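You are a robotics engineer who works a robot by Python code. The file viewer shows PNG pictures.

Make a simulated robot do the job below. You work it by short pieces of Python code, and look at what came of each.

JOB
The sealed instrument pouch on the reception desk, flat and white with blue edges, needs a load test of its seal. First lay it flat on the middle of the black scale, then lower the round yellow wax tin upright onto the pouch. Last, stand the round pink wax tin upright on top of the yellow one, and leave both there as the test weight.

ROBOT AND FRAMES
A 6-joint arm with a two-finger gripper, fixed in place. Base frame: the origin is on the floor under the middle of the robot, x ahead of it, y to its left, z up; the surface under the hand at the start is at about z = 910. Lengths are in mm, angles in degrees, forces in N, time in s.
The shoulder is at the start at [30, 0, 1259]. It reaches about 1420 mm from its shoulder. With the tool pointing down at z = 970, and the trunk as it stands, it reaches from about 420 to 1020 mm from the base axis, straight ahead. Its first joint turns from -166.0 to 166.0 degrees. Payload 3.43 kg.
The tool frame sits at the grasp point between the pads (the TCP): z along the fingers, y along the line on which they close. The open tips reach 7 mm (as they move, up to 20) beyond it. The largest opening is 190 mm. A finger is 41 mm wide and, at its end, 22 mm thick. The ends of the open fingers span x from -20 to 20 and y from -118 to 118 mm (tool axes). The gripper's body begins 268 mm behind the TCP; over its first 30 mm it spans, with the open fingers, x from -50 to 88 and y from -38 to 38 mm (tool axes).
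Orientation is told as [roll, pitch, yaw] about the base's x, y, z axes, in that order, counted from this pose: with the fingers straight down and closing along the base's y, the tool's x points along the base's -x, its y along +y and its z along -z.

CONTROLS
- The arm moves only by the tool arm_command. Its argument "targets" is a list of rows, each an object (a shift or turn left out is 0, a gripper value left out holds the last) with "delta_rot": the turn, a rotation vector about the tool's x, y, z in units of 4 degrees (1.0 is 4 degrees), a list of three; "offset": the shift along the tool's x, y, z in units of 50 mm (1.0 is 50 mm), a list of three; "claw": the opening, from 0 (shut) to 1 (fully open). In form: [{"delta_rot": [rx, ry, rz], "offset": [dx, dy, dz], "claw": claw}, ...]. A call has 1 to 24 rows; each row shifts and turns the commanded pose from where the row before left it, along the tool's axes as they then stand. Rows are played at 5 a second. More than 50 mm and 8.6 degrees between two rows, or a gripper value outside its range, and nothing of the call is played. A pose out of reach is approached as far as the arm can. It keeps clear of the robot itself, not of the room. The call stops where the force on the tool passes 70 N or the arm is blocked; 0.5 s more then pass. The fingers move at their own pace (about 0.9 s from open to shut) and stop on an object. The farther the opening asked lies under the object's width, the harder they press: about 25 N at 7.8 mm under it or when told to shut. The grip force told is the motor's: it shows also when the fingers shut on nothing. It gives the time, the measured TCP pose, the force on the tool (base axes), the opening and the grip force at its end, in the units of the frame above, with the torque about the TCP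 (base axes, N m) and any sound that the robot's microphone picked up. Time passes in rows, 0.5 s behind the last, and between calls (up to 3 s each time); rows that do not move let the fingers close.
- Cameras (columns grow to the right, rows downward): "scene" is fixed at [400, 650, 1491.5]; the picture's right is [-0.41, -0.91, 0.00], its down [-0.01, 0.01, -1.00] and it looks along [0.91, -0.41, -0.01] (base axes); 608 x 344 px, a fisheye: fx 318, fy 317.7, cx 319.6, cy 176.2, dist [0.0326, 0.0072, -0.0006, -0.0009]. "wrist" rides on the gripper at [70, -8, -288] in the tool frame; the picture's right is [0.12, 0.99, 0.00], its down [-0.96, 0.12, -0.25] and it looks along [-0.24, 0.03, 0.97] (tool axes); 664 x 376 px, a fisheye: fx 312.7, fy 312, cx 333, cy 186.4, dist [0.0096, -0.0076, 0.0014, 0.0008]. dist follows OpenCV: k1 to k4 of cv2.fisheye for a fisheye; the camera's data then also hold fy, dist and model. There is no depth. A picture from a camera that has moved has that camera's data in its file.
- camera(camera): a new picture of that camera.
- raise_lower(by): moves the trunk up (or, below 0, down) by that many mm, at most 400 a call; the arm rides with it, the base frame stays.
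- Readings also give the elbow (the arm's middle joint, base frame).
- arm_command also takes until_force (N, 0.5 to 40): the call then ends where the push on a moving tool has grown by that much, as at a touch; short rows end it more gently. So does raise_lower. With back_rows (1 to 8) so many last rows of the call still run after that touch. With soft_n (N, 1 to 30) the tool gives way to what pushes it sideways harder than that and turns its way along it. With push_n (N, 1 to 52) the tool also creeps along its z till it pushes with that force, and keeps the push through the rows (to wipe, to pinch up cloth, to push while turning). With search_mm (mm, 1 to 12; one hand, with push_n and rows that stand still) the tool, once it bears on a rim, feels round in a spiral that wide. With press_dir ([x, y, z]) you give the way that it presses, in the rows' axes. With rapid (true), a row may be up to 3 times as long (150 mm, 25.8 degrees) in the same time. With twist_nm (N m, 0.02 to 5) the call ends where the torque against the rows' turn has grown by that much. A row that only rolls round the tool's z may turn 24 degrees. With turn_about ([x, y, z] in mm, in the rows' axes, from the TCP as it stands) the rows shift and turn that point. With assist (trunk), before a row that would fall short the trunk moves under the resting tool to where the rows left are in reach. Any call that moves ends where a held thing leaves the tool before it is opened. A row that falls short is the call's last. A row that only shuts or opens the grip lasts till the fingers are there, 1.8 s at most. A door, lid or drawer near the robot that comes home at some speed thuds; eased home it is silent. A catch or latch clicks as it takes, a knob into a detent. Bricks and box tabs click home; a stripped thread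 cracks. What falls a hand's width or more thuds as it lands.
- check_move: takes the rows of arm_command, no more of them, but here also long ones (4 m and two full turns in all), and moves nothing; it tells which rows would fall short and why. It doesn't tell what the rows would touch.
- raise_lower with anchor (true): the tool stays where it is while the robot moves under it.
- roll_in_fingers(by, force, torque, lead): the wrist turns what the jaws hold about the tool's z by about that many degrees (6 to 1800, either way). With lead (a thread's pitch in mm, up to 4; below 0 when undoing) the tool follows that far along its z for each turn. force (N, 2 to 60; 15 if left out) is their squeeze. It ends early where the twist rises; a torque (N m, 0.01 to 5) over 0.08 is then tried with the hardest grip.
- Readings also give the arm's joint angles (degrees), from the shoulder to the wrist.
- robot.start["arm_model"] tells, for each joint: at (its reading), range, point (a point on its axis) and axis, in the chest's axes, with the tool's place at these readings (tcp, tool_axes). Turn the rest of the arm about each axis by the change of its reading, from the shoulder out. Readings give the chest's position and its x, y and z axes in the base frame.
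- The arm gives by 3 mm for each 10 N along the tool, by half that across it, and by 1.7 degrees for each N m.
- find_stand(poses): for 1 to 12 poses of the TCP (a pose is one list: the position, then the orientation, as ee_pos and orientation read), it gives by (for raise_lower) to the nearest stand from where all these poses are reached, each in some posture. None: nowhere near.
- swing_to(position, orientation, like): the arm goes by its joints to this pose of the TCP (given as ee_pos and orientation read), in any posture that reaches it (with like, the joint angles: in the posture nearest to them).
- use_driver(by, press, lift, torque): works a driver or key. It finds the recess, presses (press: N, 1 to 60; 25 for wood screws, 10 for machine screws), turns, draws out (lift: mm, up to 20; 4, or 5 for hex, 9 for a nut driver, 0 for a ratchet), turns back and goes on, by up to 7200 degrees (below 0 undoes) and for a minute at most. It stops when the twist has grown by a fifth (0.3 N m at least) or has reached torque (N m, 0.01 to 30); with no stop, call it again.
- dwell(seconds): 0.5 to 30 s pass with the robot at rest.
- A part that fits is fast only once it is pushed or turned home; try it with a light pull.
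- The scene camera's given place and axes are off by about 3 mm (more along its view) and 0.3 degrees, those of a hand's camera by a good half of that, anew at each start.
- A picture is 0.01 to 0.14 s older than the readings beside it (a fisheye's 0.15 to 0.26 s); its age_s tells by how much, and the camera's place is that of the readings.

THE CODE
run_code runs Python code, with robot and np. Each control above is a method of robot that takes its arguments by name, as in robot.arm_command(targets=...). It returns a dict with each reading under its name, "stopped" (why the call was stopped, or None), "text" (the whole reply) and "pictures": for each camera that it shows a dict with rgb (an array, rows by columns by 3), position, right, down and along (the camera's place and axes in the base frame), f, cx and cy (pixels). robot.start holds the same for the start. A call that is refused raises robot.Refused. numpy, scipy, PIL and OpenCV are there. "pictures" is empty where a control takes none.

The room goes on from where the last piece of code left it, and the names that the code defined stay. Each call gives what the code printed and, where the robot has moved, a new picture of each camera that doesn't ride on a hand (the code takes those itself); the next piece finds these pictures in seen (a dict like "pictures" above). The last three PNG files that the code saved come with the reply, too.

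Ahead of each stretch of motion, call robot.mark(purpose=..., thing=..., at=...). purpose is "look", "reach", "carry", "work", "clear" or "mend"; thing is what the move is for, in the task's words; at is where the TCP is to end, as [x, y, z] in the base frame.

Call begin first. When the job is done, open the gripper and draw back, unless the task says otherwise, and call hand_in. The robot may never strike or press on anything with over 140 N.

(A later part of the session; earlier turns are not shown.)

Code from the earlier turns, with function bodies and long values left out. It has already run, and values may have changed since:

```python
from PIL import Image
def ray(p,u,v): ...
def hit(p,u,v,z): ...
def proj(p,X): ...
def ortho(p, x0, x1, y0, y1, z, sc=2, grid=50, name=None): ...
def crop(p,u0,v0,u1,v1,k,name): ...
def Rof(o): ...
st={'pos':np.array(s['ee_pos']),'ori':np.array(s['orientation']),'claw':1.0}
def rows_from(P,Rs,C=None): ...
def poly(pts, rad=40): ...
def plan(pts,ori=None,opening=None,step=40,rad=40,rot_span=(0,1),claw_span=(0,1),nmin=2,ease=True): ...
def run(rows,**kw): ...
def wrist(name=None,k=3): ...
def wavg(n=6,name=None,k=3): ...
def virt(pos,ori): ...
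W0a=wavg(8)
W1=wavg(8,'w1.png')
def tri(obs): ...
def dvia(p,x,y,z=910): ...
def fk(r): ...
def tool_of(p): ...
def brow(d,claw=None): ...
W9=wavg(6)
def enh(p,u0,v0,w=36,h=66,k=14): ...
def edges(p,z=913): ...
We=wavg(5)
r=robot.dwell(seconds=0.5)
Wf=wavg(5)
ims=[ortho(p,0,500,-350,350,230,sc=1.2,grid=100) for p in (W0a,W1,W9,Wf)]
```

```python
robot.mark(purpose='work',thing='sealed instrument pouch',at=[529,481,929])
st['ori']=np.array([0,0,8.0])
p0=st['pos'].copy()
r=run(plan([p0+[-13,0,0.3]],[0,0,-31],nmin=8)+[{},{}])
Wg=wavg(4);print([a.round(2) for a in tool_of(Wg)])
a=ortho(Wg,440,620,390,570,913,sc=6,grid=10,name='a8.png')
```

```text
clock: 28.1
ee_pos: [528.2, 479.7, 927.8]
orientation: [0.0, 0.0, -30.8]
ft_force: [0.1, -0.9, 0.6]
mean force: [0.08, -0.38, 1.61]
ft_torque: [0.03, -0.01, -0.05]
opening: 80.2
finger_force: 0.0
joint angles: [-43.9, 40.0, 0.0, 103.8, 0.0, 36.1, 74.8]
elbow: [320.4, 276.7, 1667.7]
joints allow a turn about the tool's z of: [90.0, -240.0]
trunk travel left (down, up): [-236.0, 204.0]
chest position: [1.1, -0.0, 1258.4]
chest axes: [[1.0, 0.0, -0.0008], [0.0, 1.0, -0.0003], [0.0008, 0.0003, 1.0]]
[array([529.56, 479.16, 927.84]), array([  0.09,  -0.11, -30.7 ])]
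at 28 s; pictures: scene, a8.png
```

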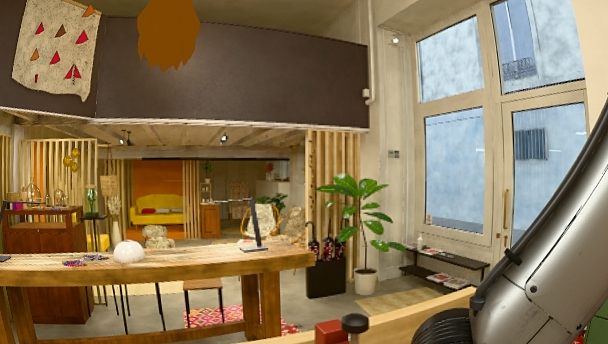

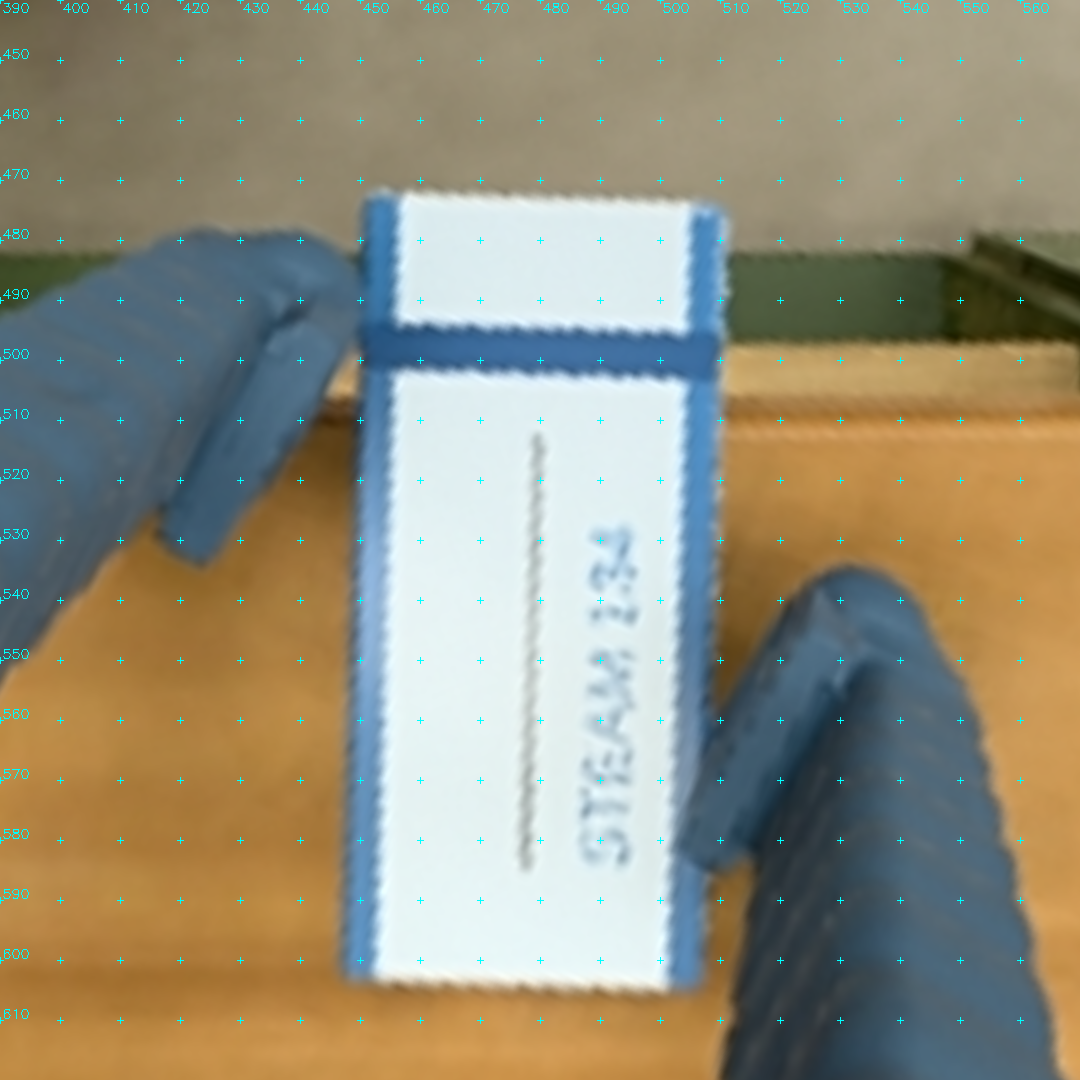

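```python
robot.mark(purpose='reach',thing='sealed instrument pouch',at=[482,482,920.5])
st['ori']=np.array([0,0,-31.0])
p0=st['pos'].copy()
rows=plan([p0+[-8,0,2],p0+[-47,2.5,2],p0+[-46.5,2.5,-7.5]],[0,0,-1.9],nmin=8,rad=4,rot_span=(0,0.6),step=10)
r=run(rows+[{},{}]);print(fk(r))
Wh=wavg(4);print([a.round(2) for a in tool_of(Wh)])
a=ortho(Wh,430,620,390,570,913,sc=6,grid=10,name='a9.png')
```

```text
clock: 30.2
ee_pos: [481.2, 482.0, 920.6]
orientation: [0.2, 0.1, -1.9]
ft_force: [0.1, 0.7, 0.9]
mean force: [-0.21, -0.22, -0.31]
ft_torque: [-0.03, 0.01, -0.03]
opening: 80.2
finger_force: 0.1
joint angles: [-46.7, 38.5, 0.0, 109.1, 0.6, 32.2, 48.0]
elbow: [298.1, 285.5, 1678.8]
joints allow a turn about the tool's z of: [120.0, -220.0]
trunk travel left (down, up): [-236.0, 204.0]
chest position: [1.0, -0.2, 1258.4]
chest axes: [[1.0, 0.0, -0.0007], [0.0, 1.0, -0.0002], [0.0007, 0.0002, 1.0]]
(array([481.1, 481.5, 924. ]), array([ 0.35,  0.1 , -1.81]))
[array([483.15, 479.73, 920.71]), array([ 0.44, -0.11, -1.86])]
at 30 s; pictures: scene, a9.png
```

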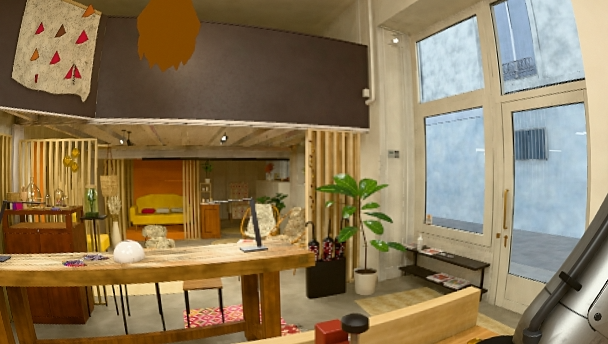

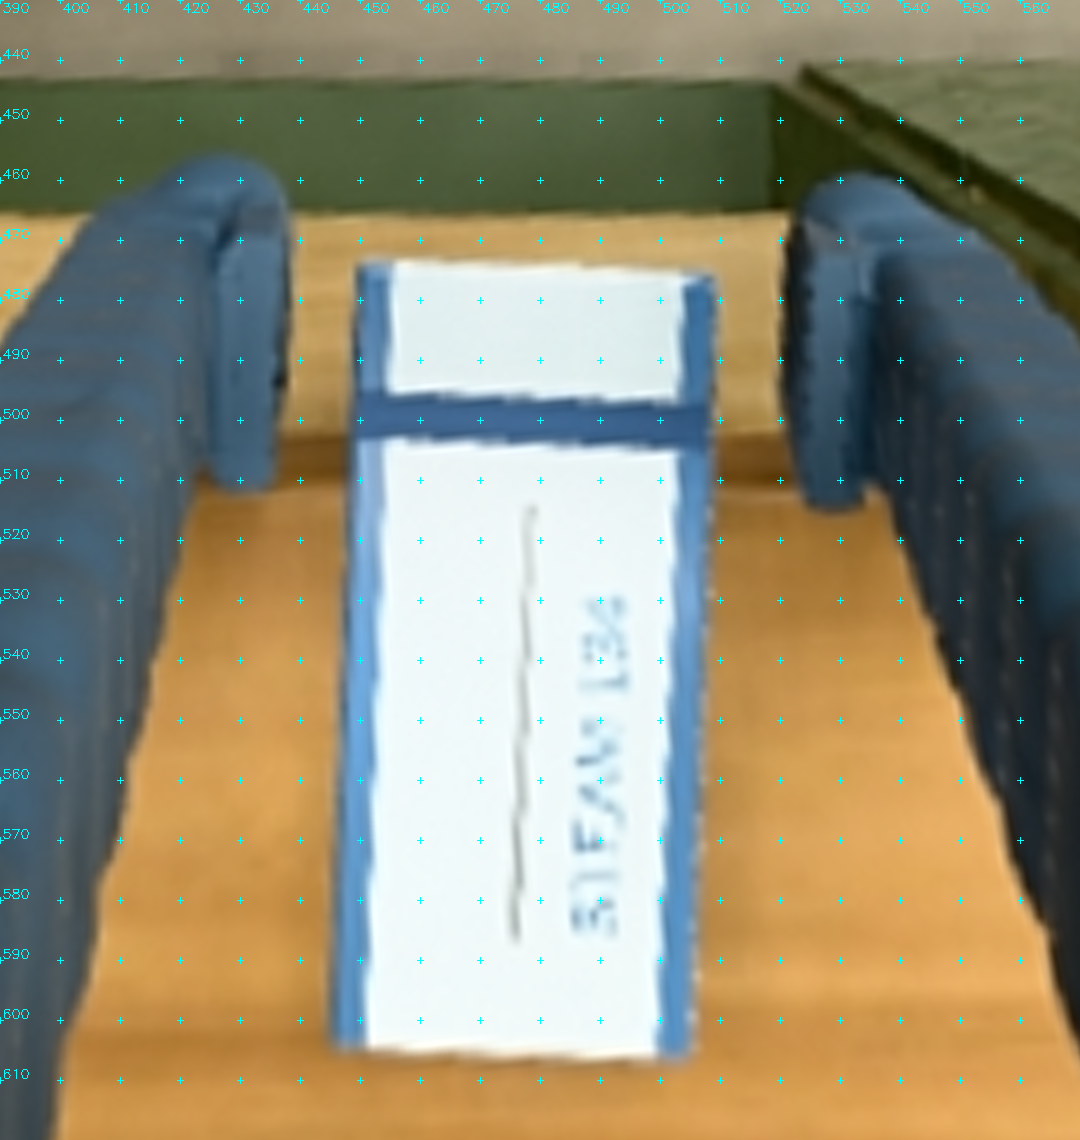

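```python
r=run([brow([1,0,-0.5],70)]+[{'claw':c/190} for c in (61,54.5)]+[{},{}]);print(fk(r))
Wi=wavg(4);print([a.round(2) for a in tool_of(Wi)])
a=ortho(Wi,430,620,390,570,913,sc=6,grid=10,name='b1.png')
```

```text
clock: 31.5
ee_pos: [482.8, 482.7, 919.7]
orientation: [0.1, -0.2, -1.9]
ft_force: [1.0, -0.1, 0.2]
mean force: [0.11, 0.24, 0.01]
ft_torque: [-0.01, 0.01, -0.01]
opening: 60.2
finger_force: 12.5
joint angles: [-46.9, 38.6, 0.0, 109.1, -0.2, 32.1, 49.0]
elbow: [297.3, 284.4, 1676.7]
joints allow a turn about the tool's z of: [120.0, -220.0]
trunk travel left (down, up): [-236.0, 204.0]
chest position: [0.7, -0.4, 1258.4]
chest axes: [[1.0, 0.0, -0.0005], [0.0, 1.0, 0.0], [0.0005, 0.0, 1.0]]
(array([481.5, 481. , 923. ]), array([ 0.08, -0.23, -1.94]))
[array([483.  , 480.97, 919.57]), array([ 0.12, -0.37, -1.93])]
at 32 s; pictures: scene, b1.png
```

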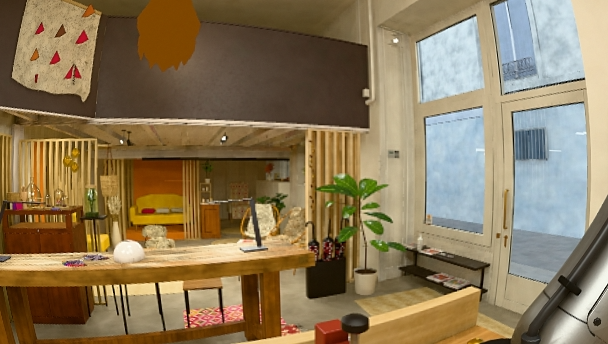

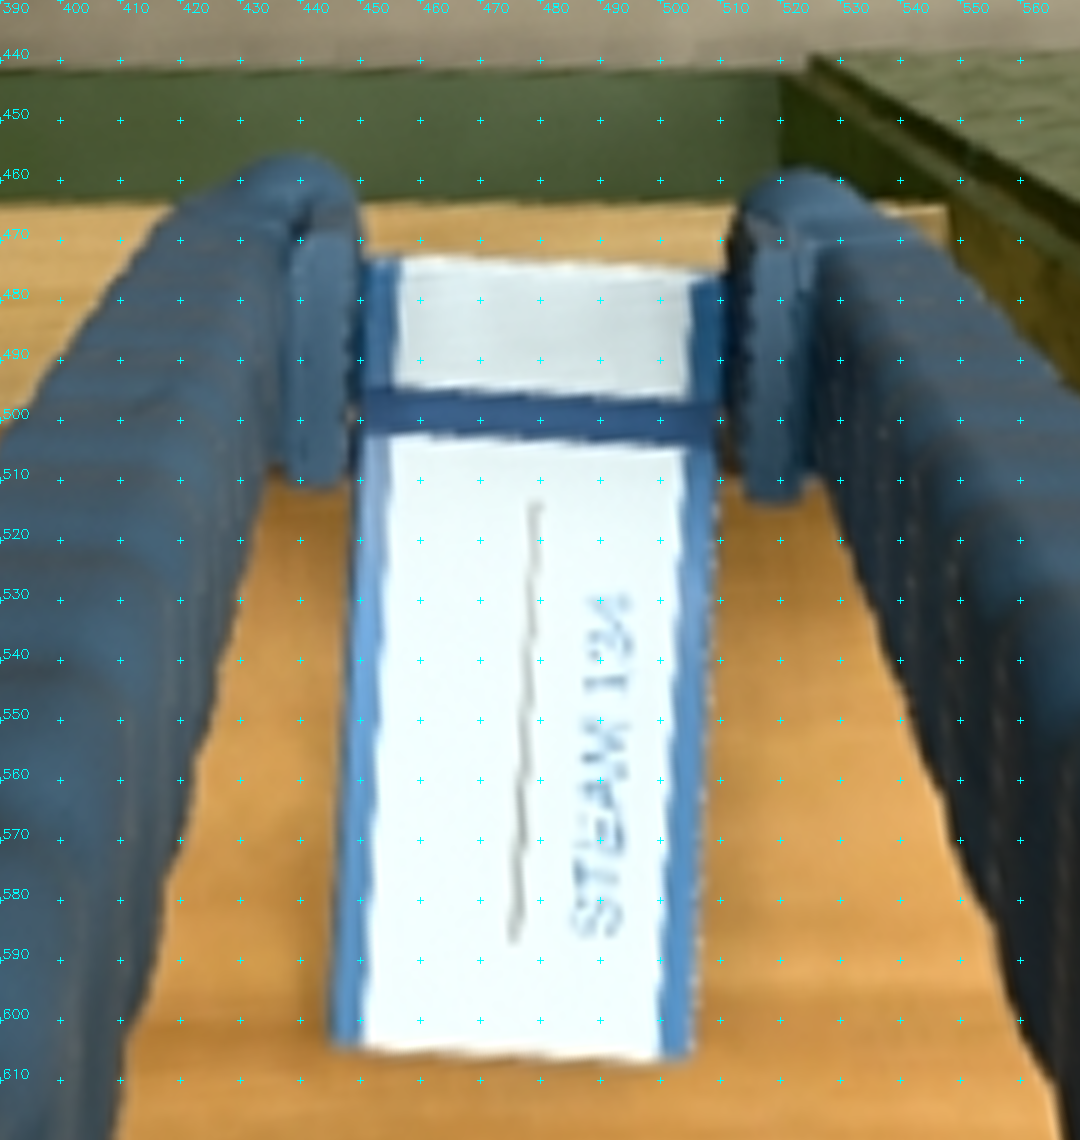

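```python
ims=[ortho(p,760,1030,-50,170,932,sc=3,grid=20) for p in (W0a,W1,Wf,Wg,Wh,Wi)]
Image.fromarray(np.vstack([np.hstack(ims[:3]),np.hstack(ims[3:])])).save('b2.png')
ims=[ortho(p,540,670,180,310,968,sc=5,grid=10) for p in (W0a,W1,Wf,Wg,Wh,Wi)]
Image.fromarray(np.vstack([np.hstack(ims[:3]),np.hstack(ims[3:])])).save('b3.png')
```

```text
at 32 s; pictures: b2.png, b3.png
```

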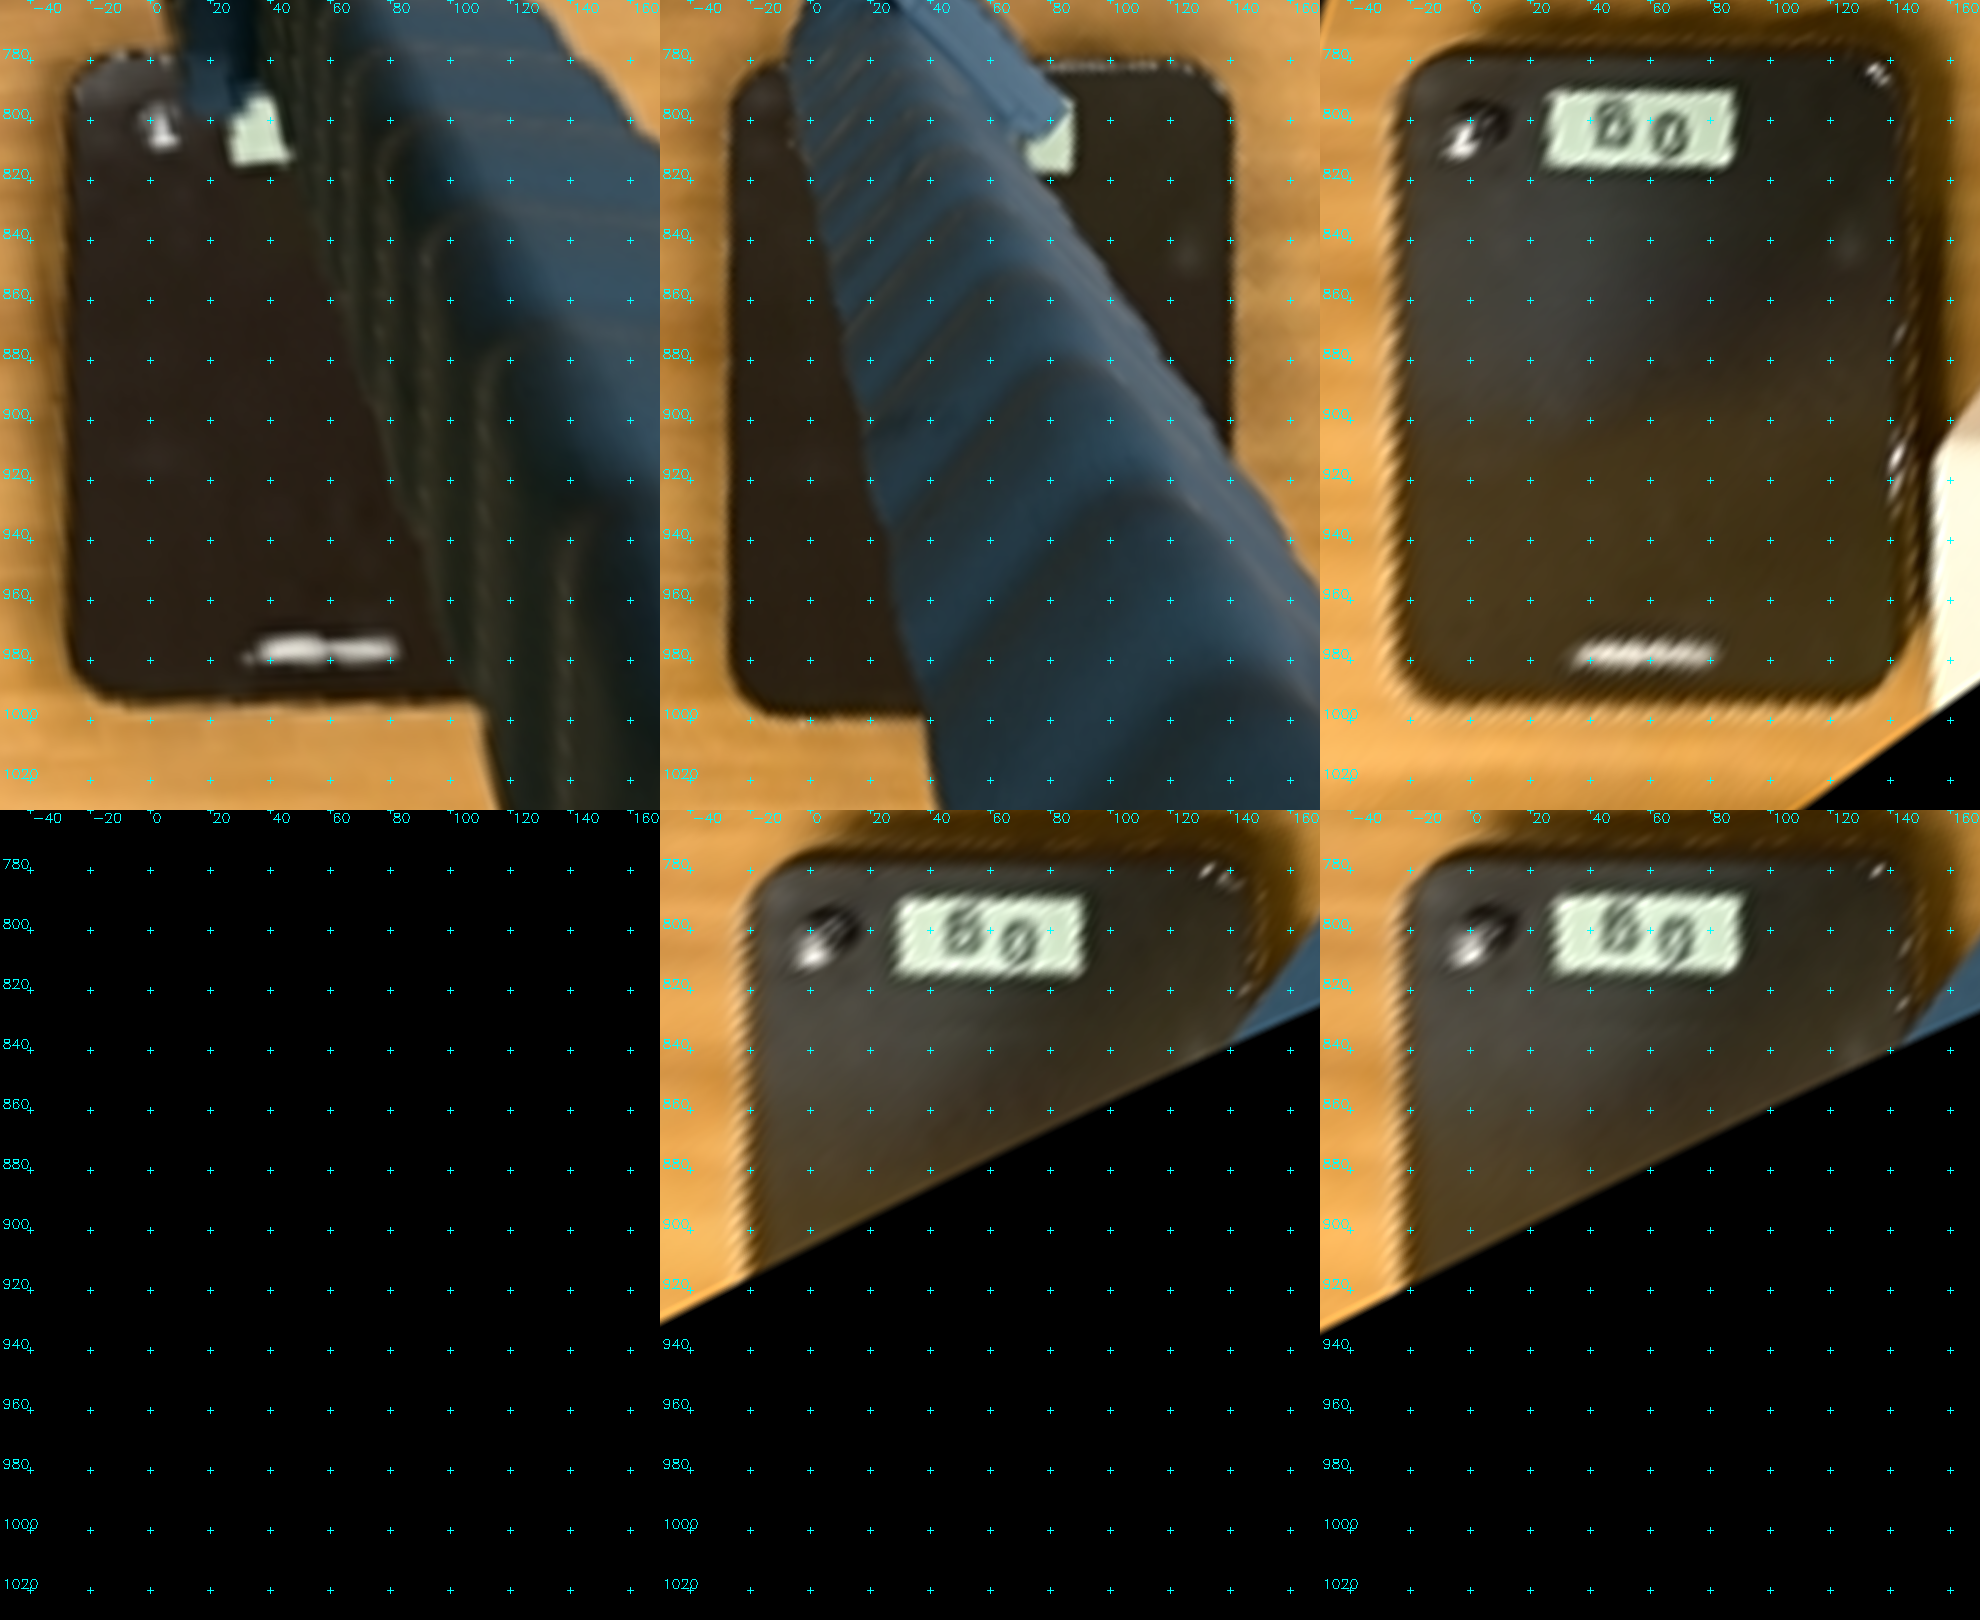

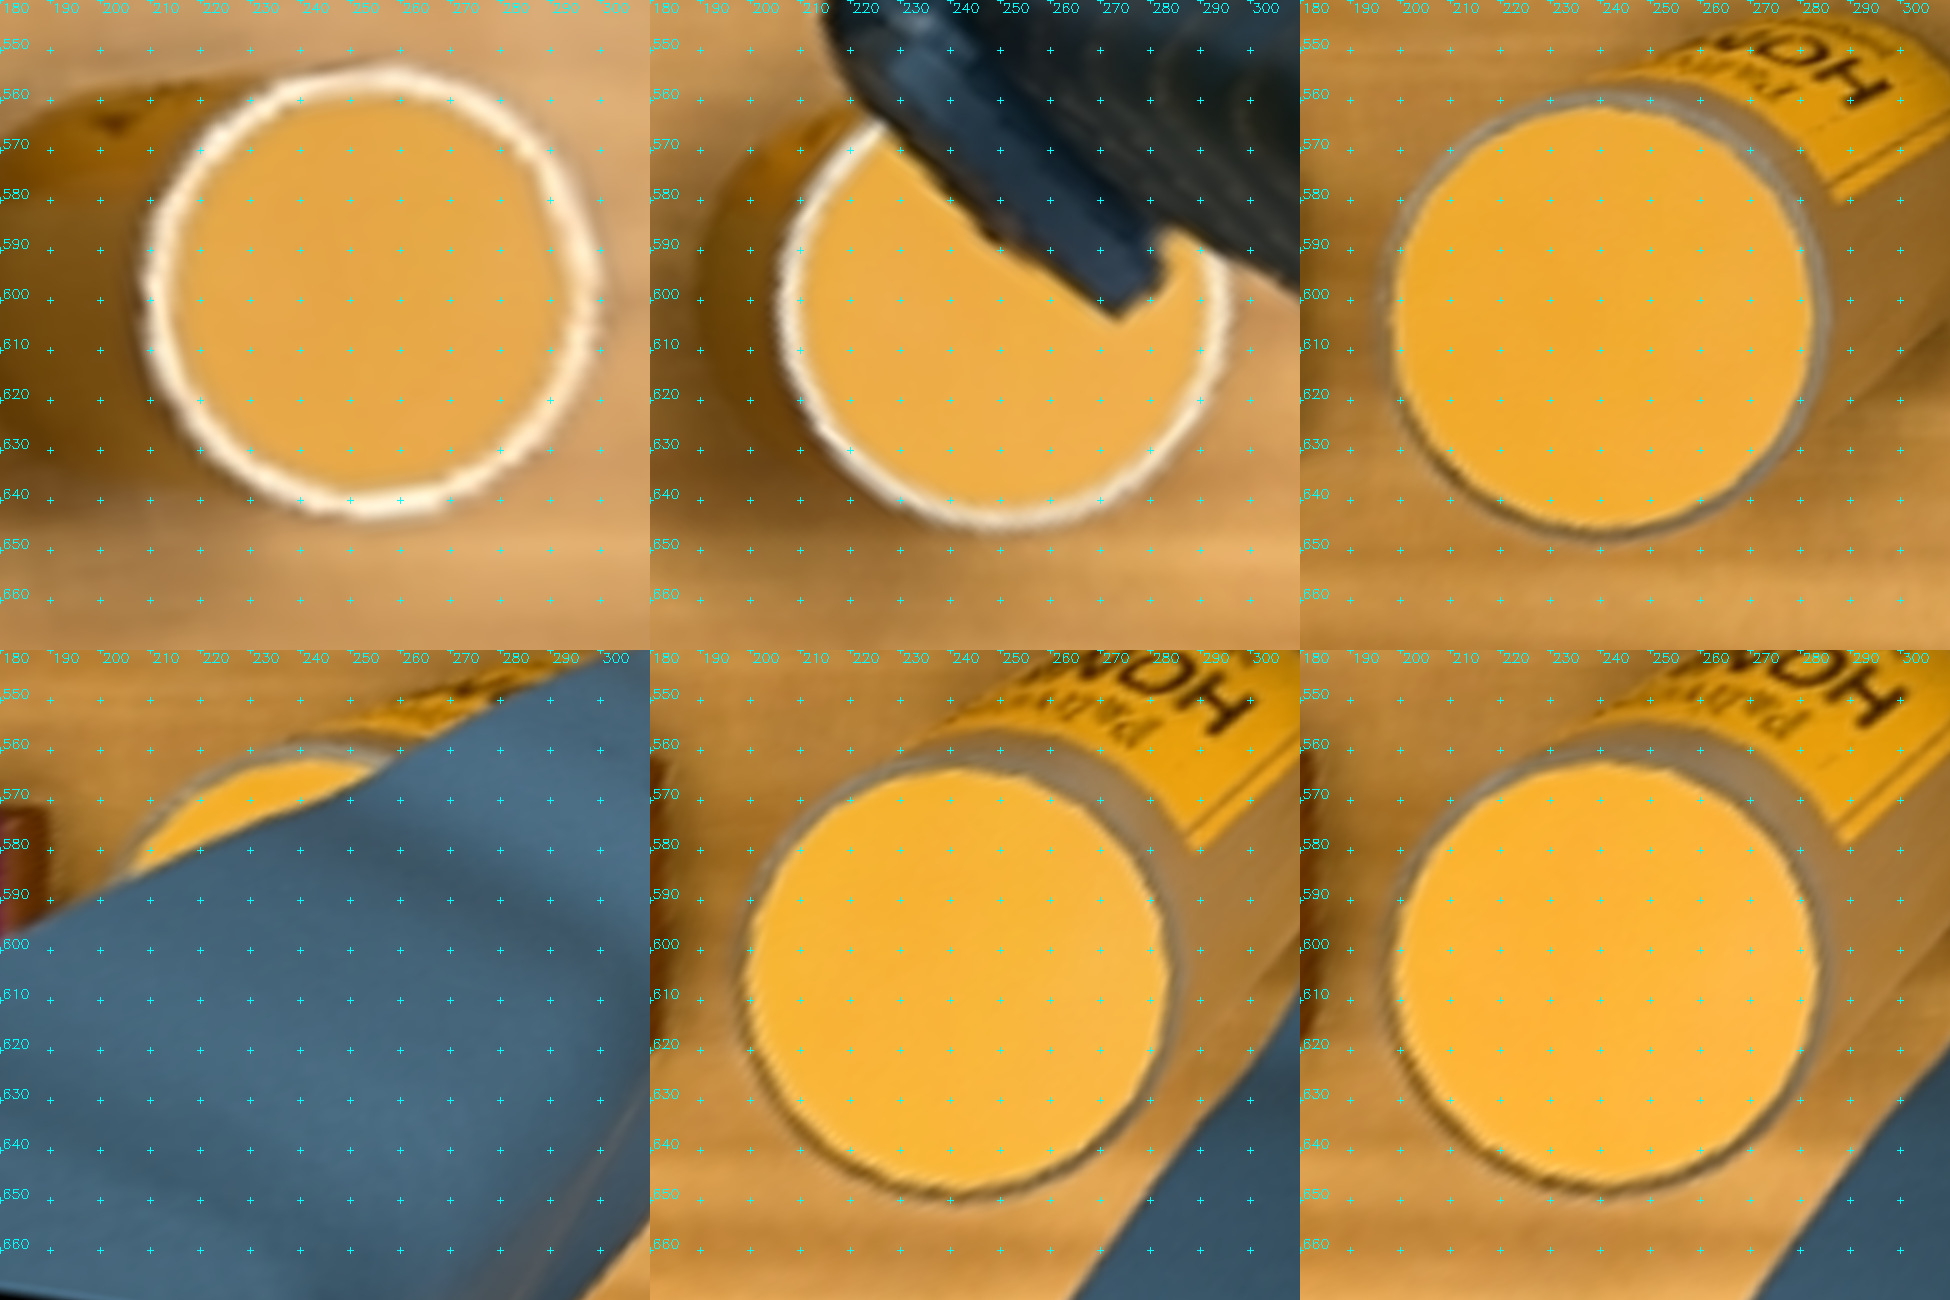

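```python
robot.mark(purpose='carry',thing='sealed instrument pouch',at=[837,57,951])
st['ori']=np.array([0,0,-1.9])
p0=st['pos'].copy()
r=run(plan([p0+[0,0,24],[515,455,975]],rad=10,step=22)+[{}])
Wj=wavg(4);print([a.round(2) for a in tool_of(Wj)])
Image.fromarray(np.hstack([p['rgb'][130:330,240:420] for p in (Wi,Wj)])).resize((1800,1000),Image.BICUBIC).save('b4.png')
```

```text
clock: 32.9
ee_pos: [516.1, 454.1, 975.7]
orientation: [-0.1, 0.2, -1.8]
ft_force: [-0.1, -0.1, -0.1]
ft_torque: [0.01, 0.06, -0.02]
opening: 60.2
finger_force: 12.6
joint angles: [-43.1, 34.9, 0.0, 106.7, 0.1, 38.6, 44.9]
elbow: [292.7, 245.3, 1701.7]
joints allow a turn about the tool's z of: [120.0, -210.0]
trunk travel left (down, up): [-236.0, 204.0]
chest position: [1.0, -0.3, 1258.4]
chest axes: [[1.0, 0.0, -0.0008], [0.0, 1.0, 0.0], [0.0008, 0.0, 1.0]]
[array([516.88, 453.47, 974.44]), array([ 0.  , -0.03, -1.91])]
at 33 s; pictures: scene, b4.png
```

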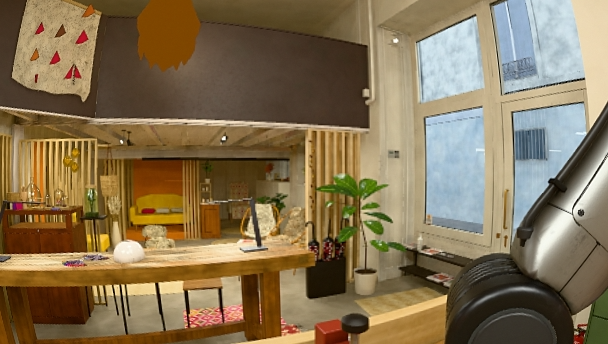

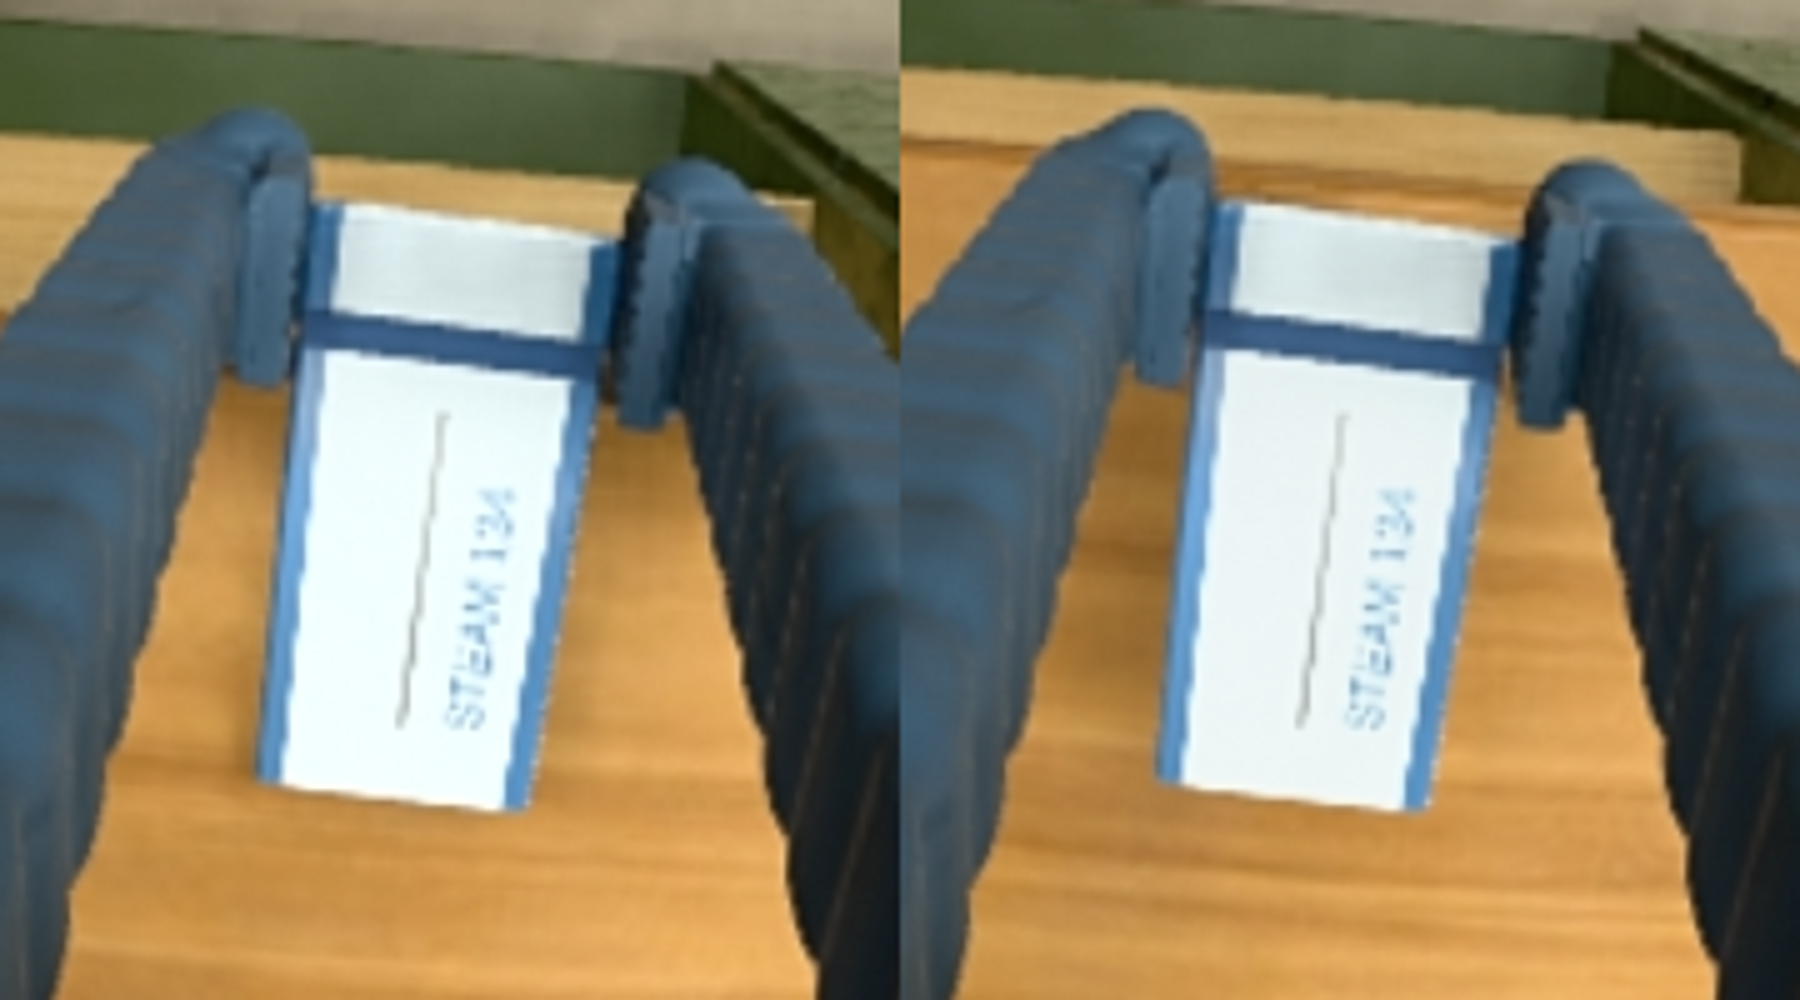

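```python
st['ori']=np.array([0,0,-1.9])
rows=plan([[570,365,1035],[710,170,1035],[837,58,1000],[837,58,972]],[0,4,0],rad=50,step=38)
print(len(rows),robot.check_move(targets=rows)['text'])
r=run(rows+[{},{}]);print(fk(r))
Wk=wavg(4,'wk.png');print([a.round(2) for a in tool_of(Wk)])
a=ortho(Wk,750,1030,-70,190,931,sc=4,grid=20,name='b5.png')
```

```text
16 every row is in reach
clock: 36.6
ee_pos: [835.0, 59.0, 968.9]
orientation: [0.1, 3.8, -0.2]
ft_force: [-0.8, 0.1, -0.8]
mean force: [0.41, -0.06, -0.79]
ft_torque: [0.03, 0.01, 0.01]
opening: 60.2
finger_force: 11.7
joint angles: [-4.0, 48.6, 0.0, 77.2, 0.5, 57.9, 3.8]
elbow: [482.4, 32.0, 1600.6]
joints allow a turn about the tool's z of: [160.0, -170.0]
trunk travel left (down, up): [-236.0, 204.0]
chest position: [1.3, -0.4, 1258.5]
chest axes: [[1.0, 0.0, -0.0009], [0.0, 1.0, 0.0], [0.0009, 0.0, 1.0]]
(array([833.8,  58.8, 973.9]), array([ 0.15,  3.73, -0.08]))
[array([834.5 ,  58.66, 970.43]), array([ 0.16,  3.56, -0.17])]
at 37 s; pictures: scene, wk.png, b5.png
```

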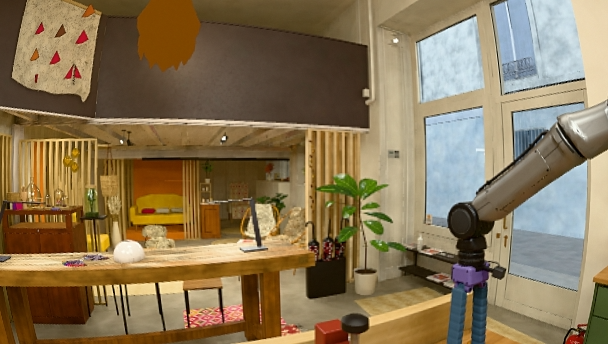

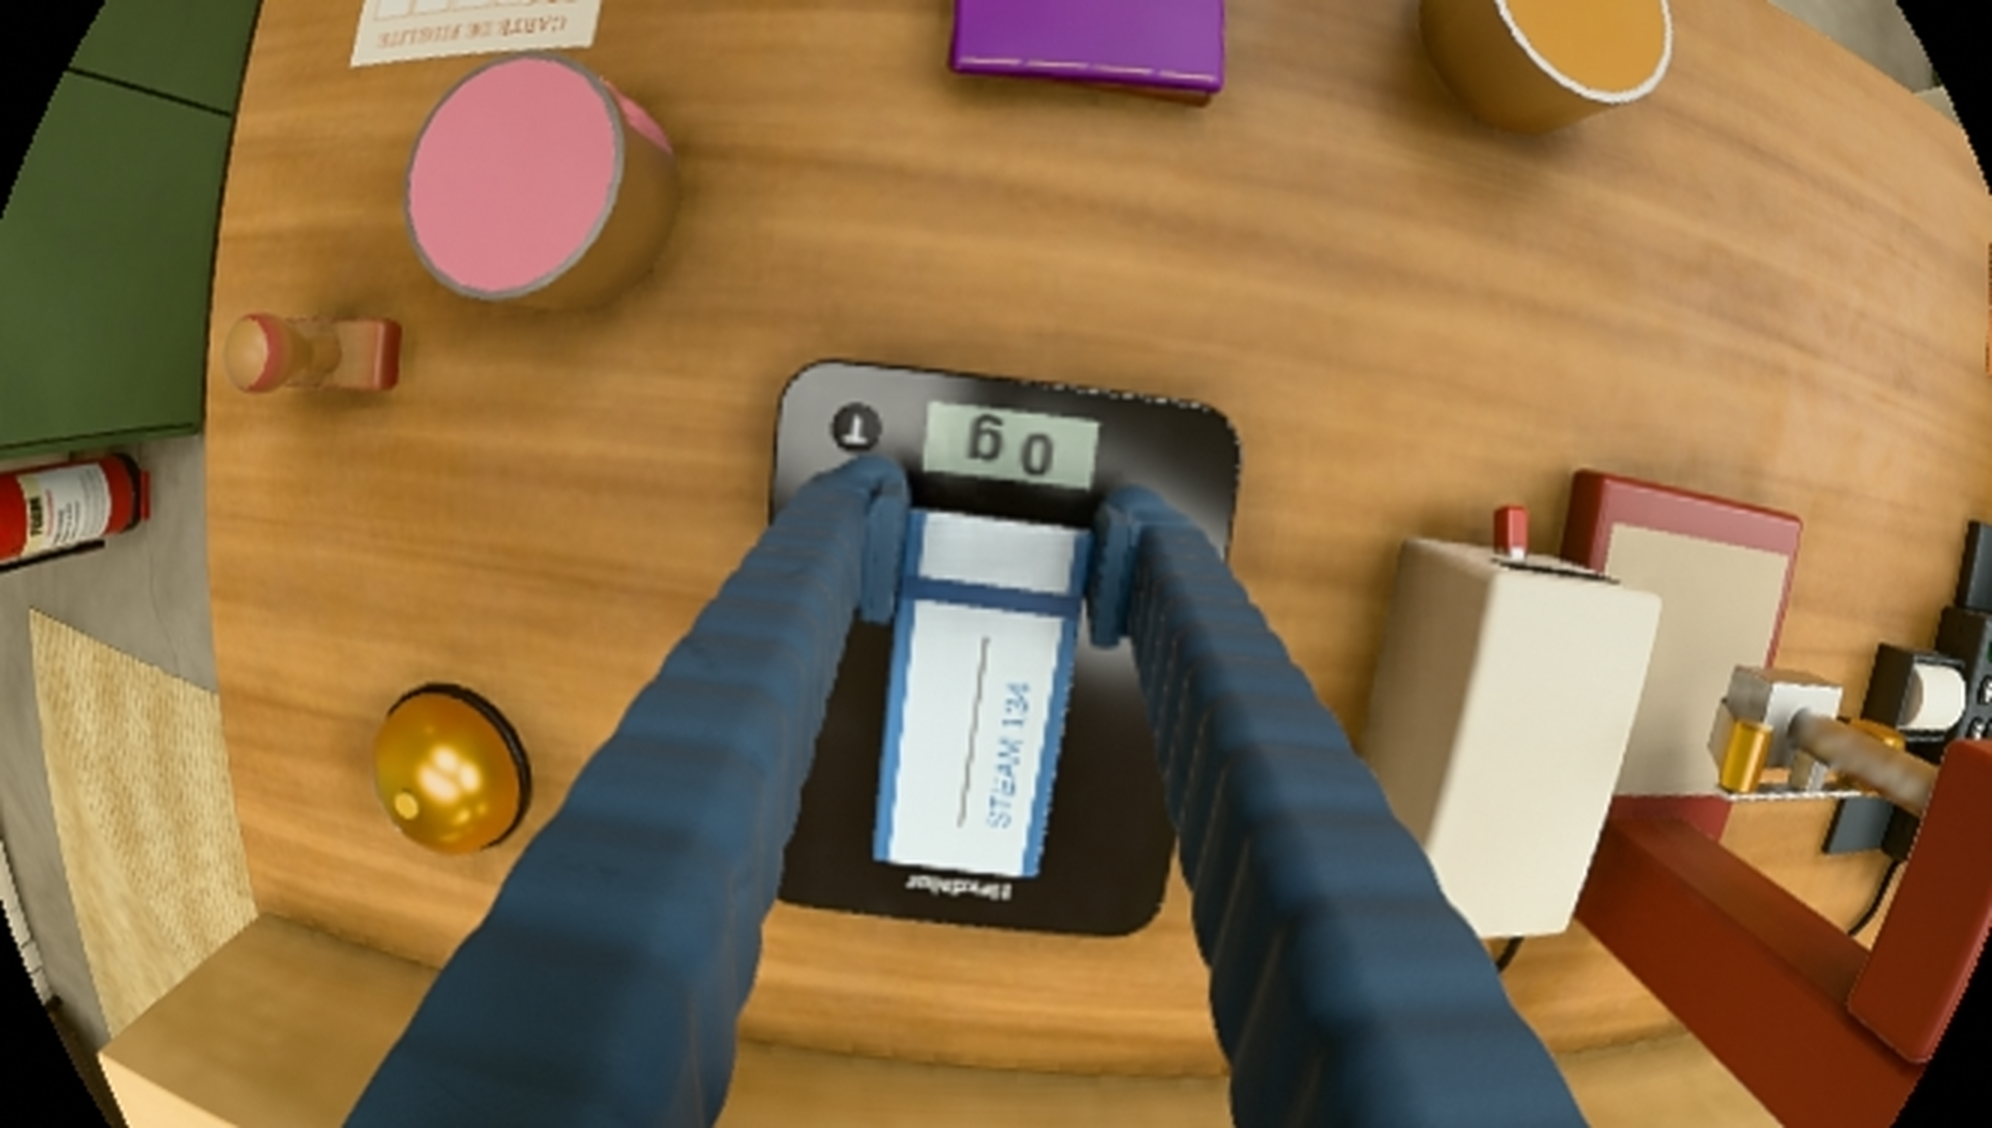

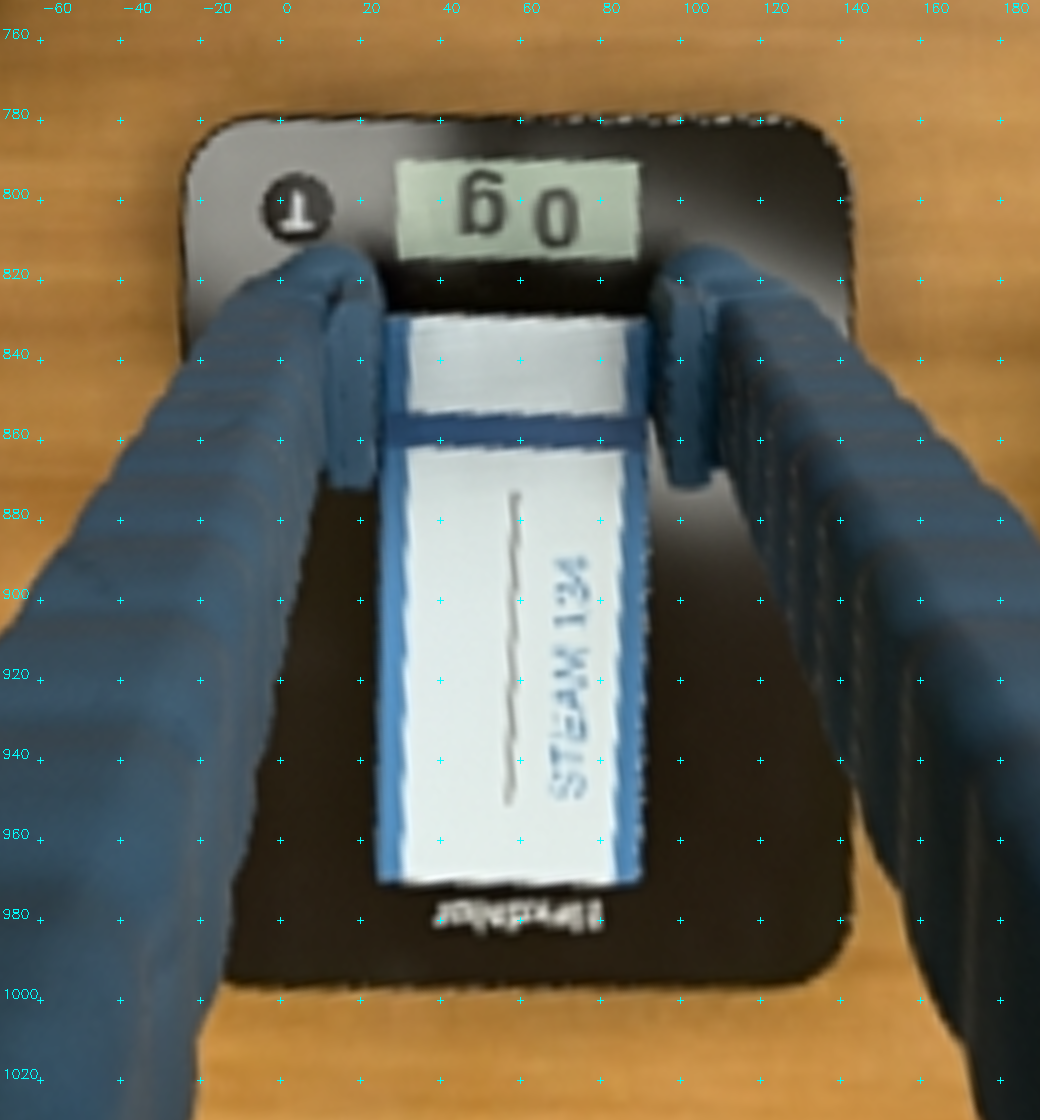

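```python
robot.mark(purpose='carry',thing='sealed instrument pouch',at=[839,60,951])
rows=[brow([2,0.7,-4]),brow([2,0.7,-4]),brow([0,0,-3.5]),brow([0,0,-2])]+[brow([0,0,-1.2])]*12+[brow([0,0,1.0])]
r=run(rows,until_force=3,back_rows=1);print(fk(r))
Wl=wavg(4);print([a.round(2) for a in tool_of(Wl)])
a=ortho(Wl,750,1030,-70,190,931,sc=4,grid=20,name='b6.png')
```

```text
clock: 40.3
ee_pos: [840.7, 60.9, 948.5]
orientation: [0.2, 3.9, -0.1]
ft_force: [-0.9, -0.5, -0.1]
ft_torque: [0.0, 0.01, -0.01]
opening: 60.2
finger_force: 12.4
joint angles: [-4.1, 50.4, 0.0, 76.5, 0.5, 56.8, 3.9]
elbow: [494.8, 33.3, 1585.0]
joints allow a turn about the tool's z of: [160.0, -170.0]
a touch in row 15; it went on from row 17
trunk travel left (down, up): [-236.0, 204.0]
chest position: [1.5, -0.4, 1258.4]
chest axes: [[1.0, 0.0, -0.0011], [0.0, 1.0, 0.0], [0.0011, 0.0, 1.0]]
(array([840.2,  60.6, 952. ]), array([ 0.14,  3.74, -0.09]))
[array([841.35,  60.25, 948.6 ]), array([ 0.17,  3.71, -0.11])]
at 40 s; pictures: scene, b6.png
```

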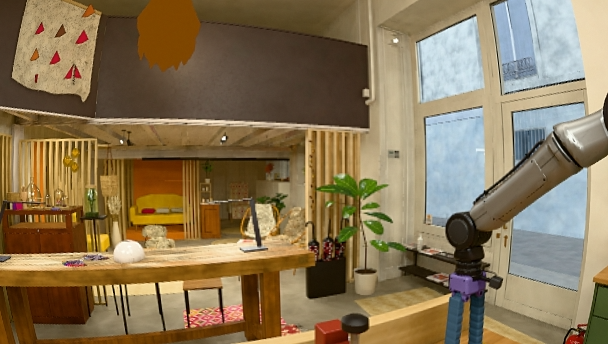

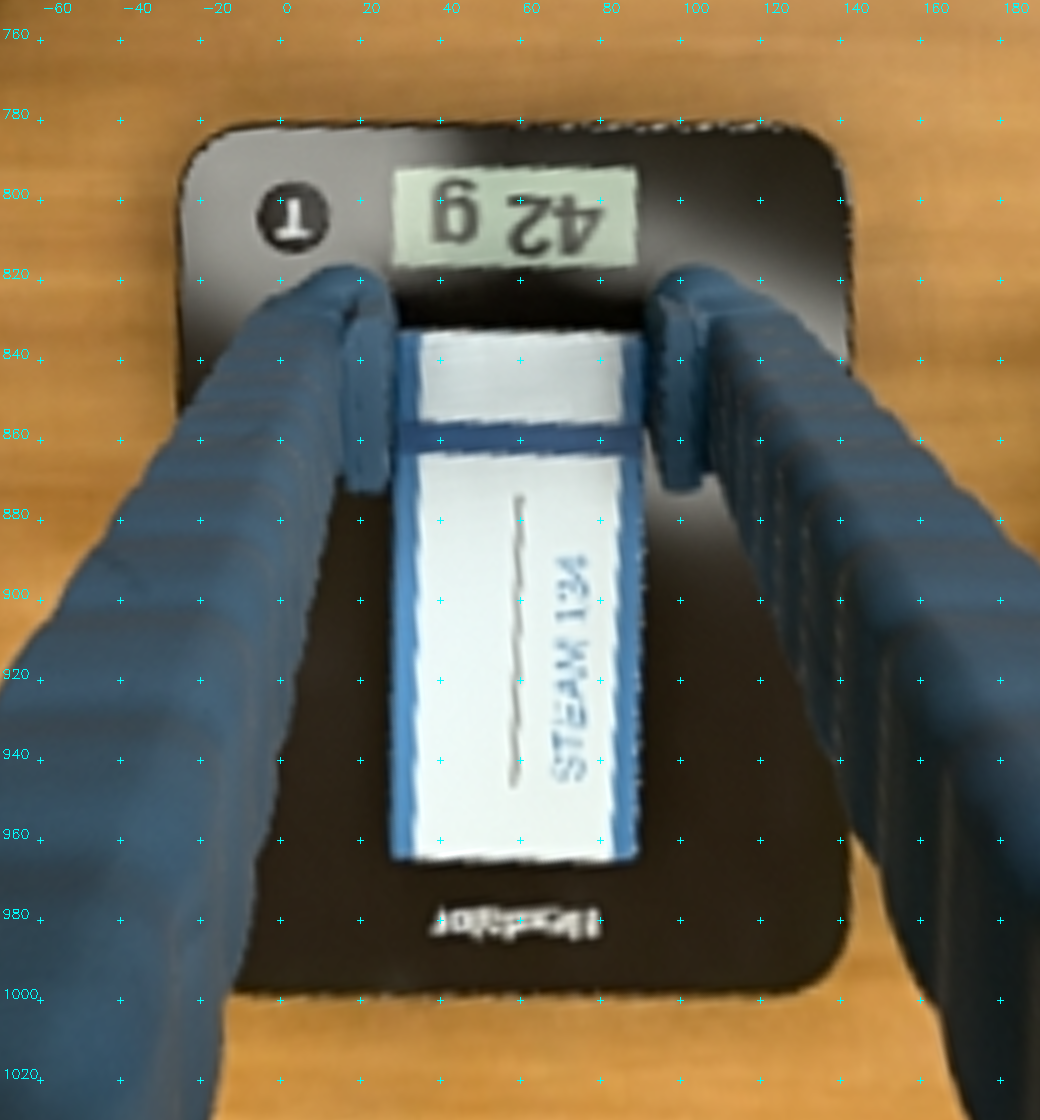

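```python
robot.mark(purpose='clear',thing='sealed instrument pouch',at=[832,66,1000])
st['ori']=np.array([0,4,0.])
p0=st['pos'].copy()
st['claw']=72/190
rows=[{'claw':62/190},{'claw':72/190}]+plan([p0+[0,0,25],[832,66,1000]],[0,2,0],85,rad=12,step=25,claw_span=(0.3,1))
r=run(rows+[{}]);print(fk(r))
Wm=wavg(4);print([a.round(2) for a in tool_of(Wm)])
a=ortho(Wm,750,1030,-70,190,933,sc=4,grid=20,name='b7.png')
```

```text
clock: 42.1
ee_pos: [833.9, 66.7, 999.4]
orientation: [0.0, 2.0, -0.1]
ft_force: [0.6, -0.2, -0.9]
ft_torque: [0.0, 0.02, 0.03]
opening: 84.2
finger_force: 0.0
joint angles: [-4.7, 45.8, 0.0, 78.9, 0.2, 57.4, 4.6]
elbow: [469.3, 37.5, 1624.4]
joints allow a turn about the tool's z of: [160.0, -170.0]
trunk travel left (down, up): [-236.0, 204.0]
chest position: [1.5, -0.2, 1258.4]
chest axes: [[1.0, 0.0, -0.001], [0.0, 1.0, -0.0001], [0.001, 0.0001, 1.0]]
(array([ 831.7,   66.8, 1002.3]), array([-0.02,  2.12, -0.02]))
[array([834.1 ,  66.98, 999.37]), array([ 0.  ,  1.87, -0.13])]
at 42 s; pictures: scene, b7.png
```

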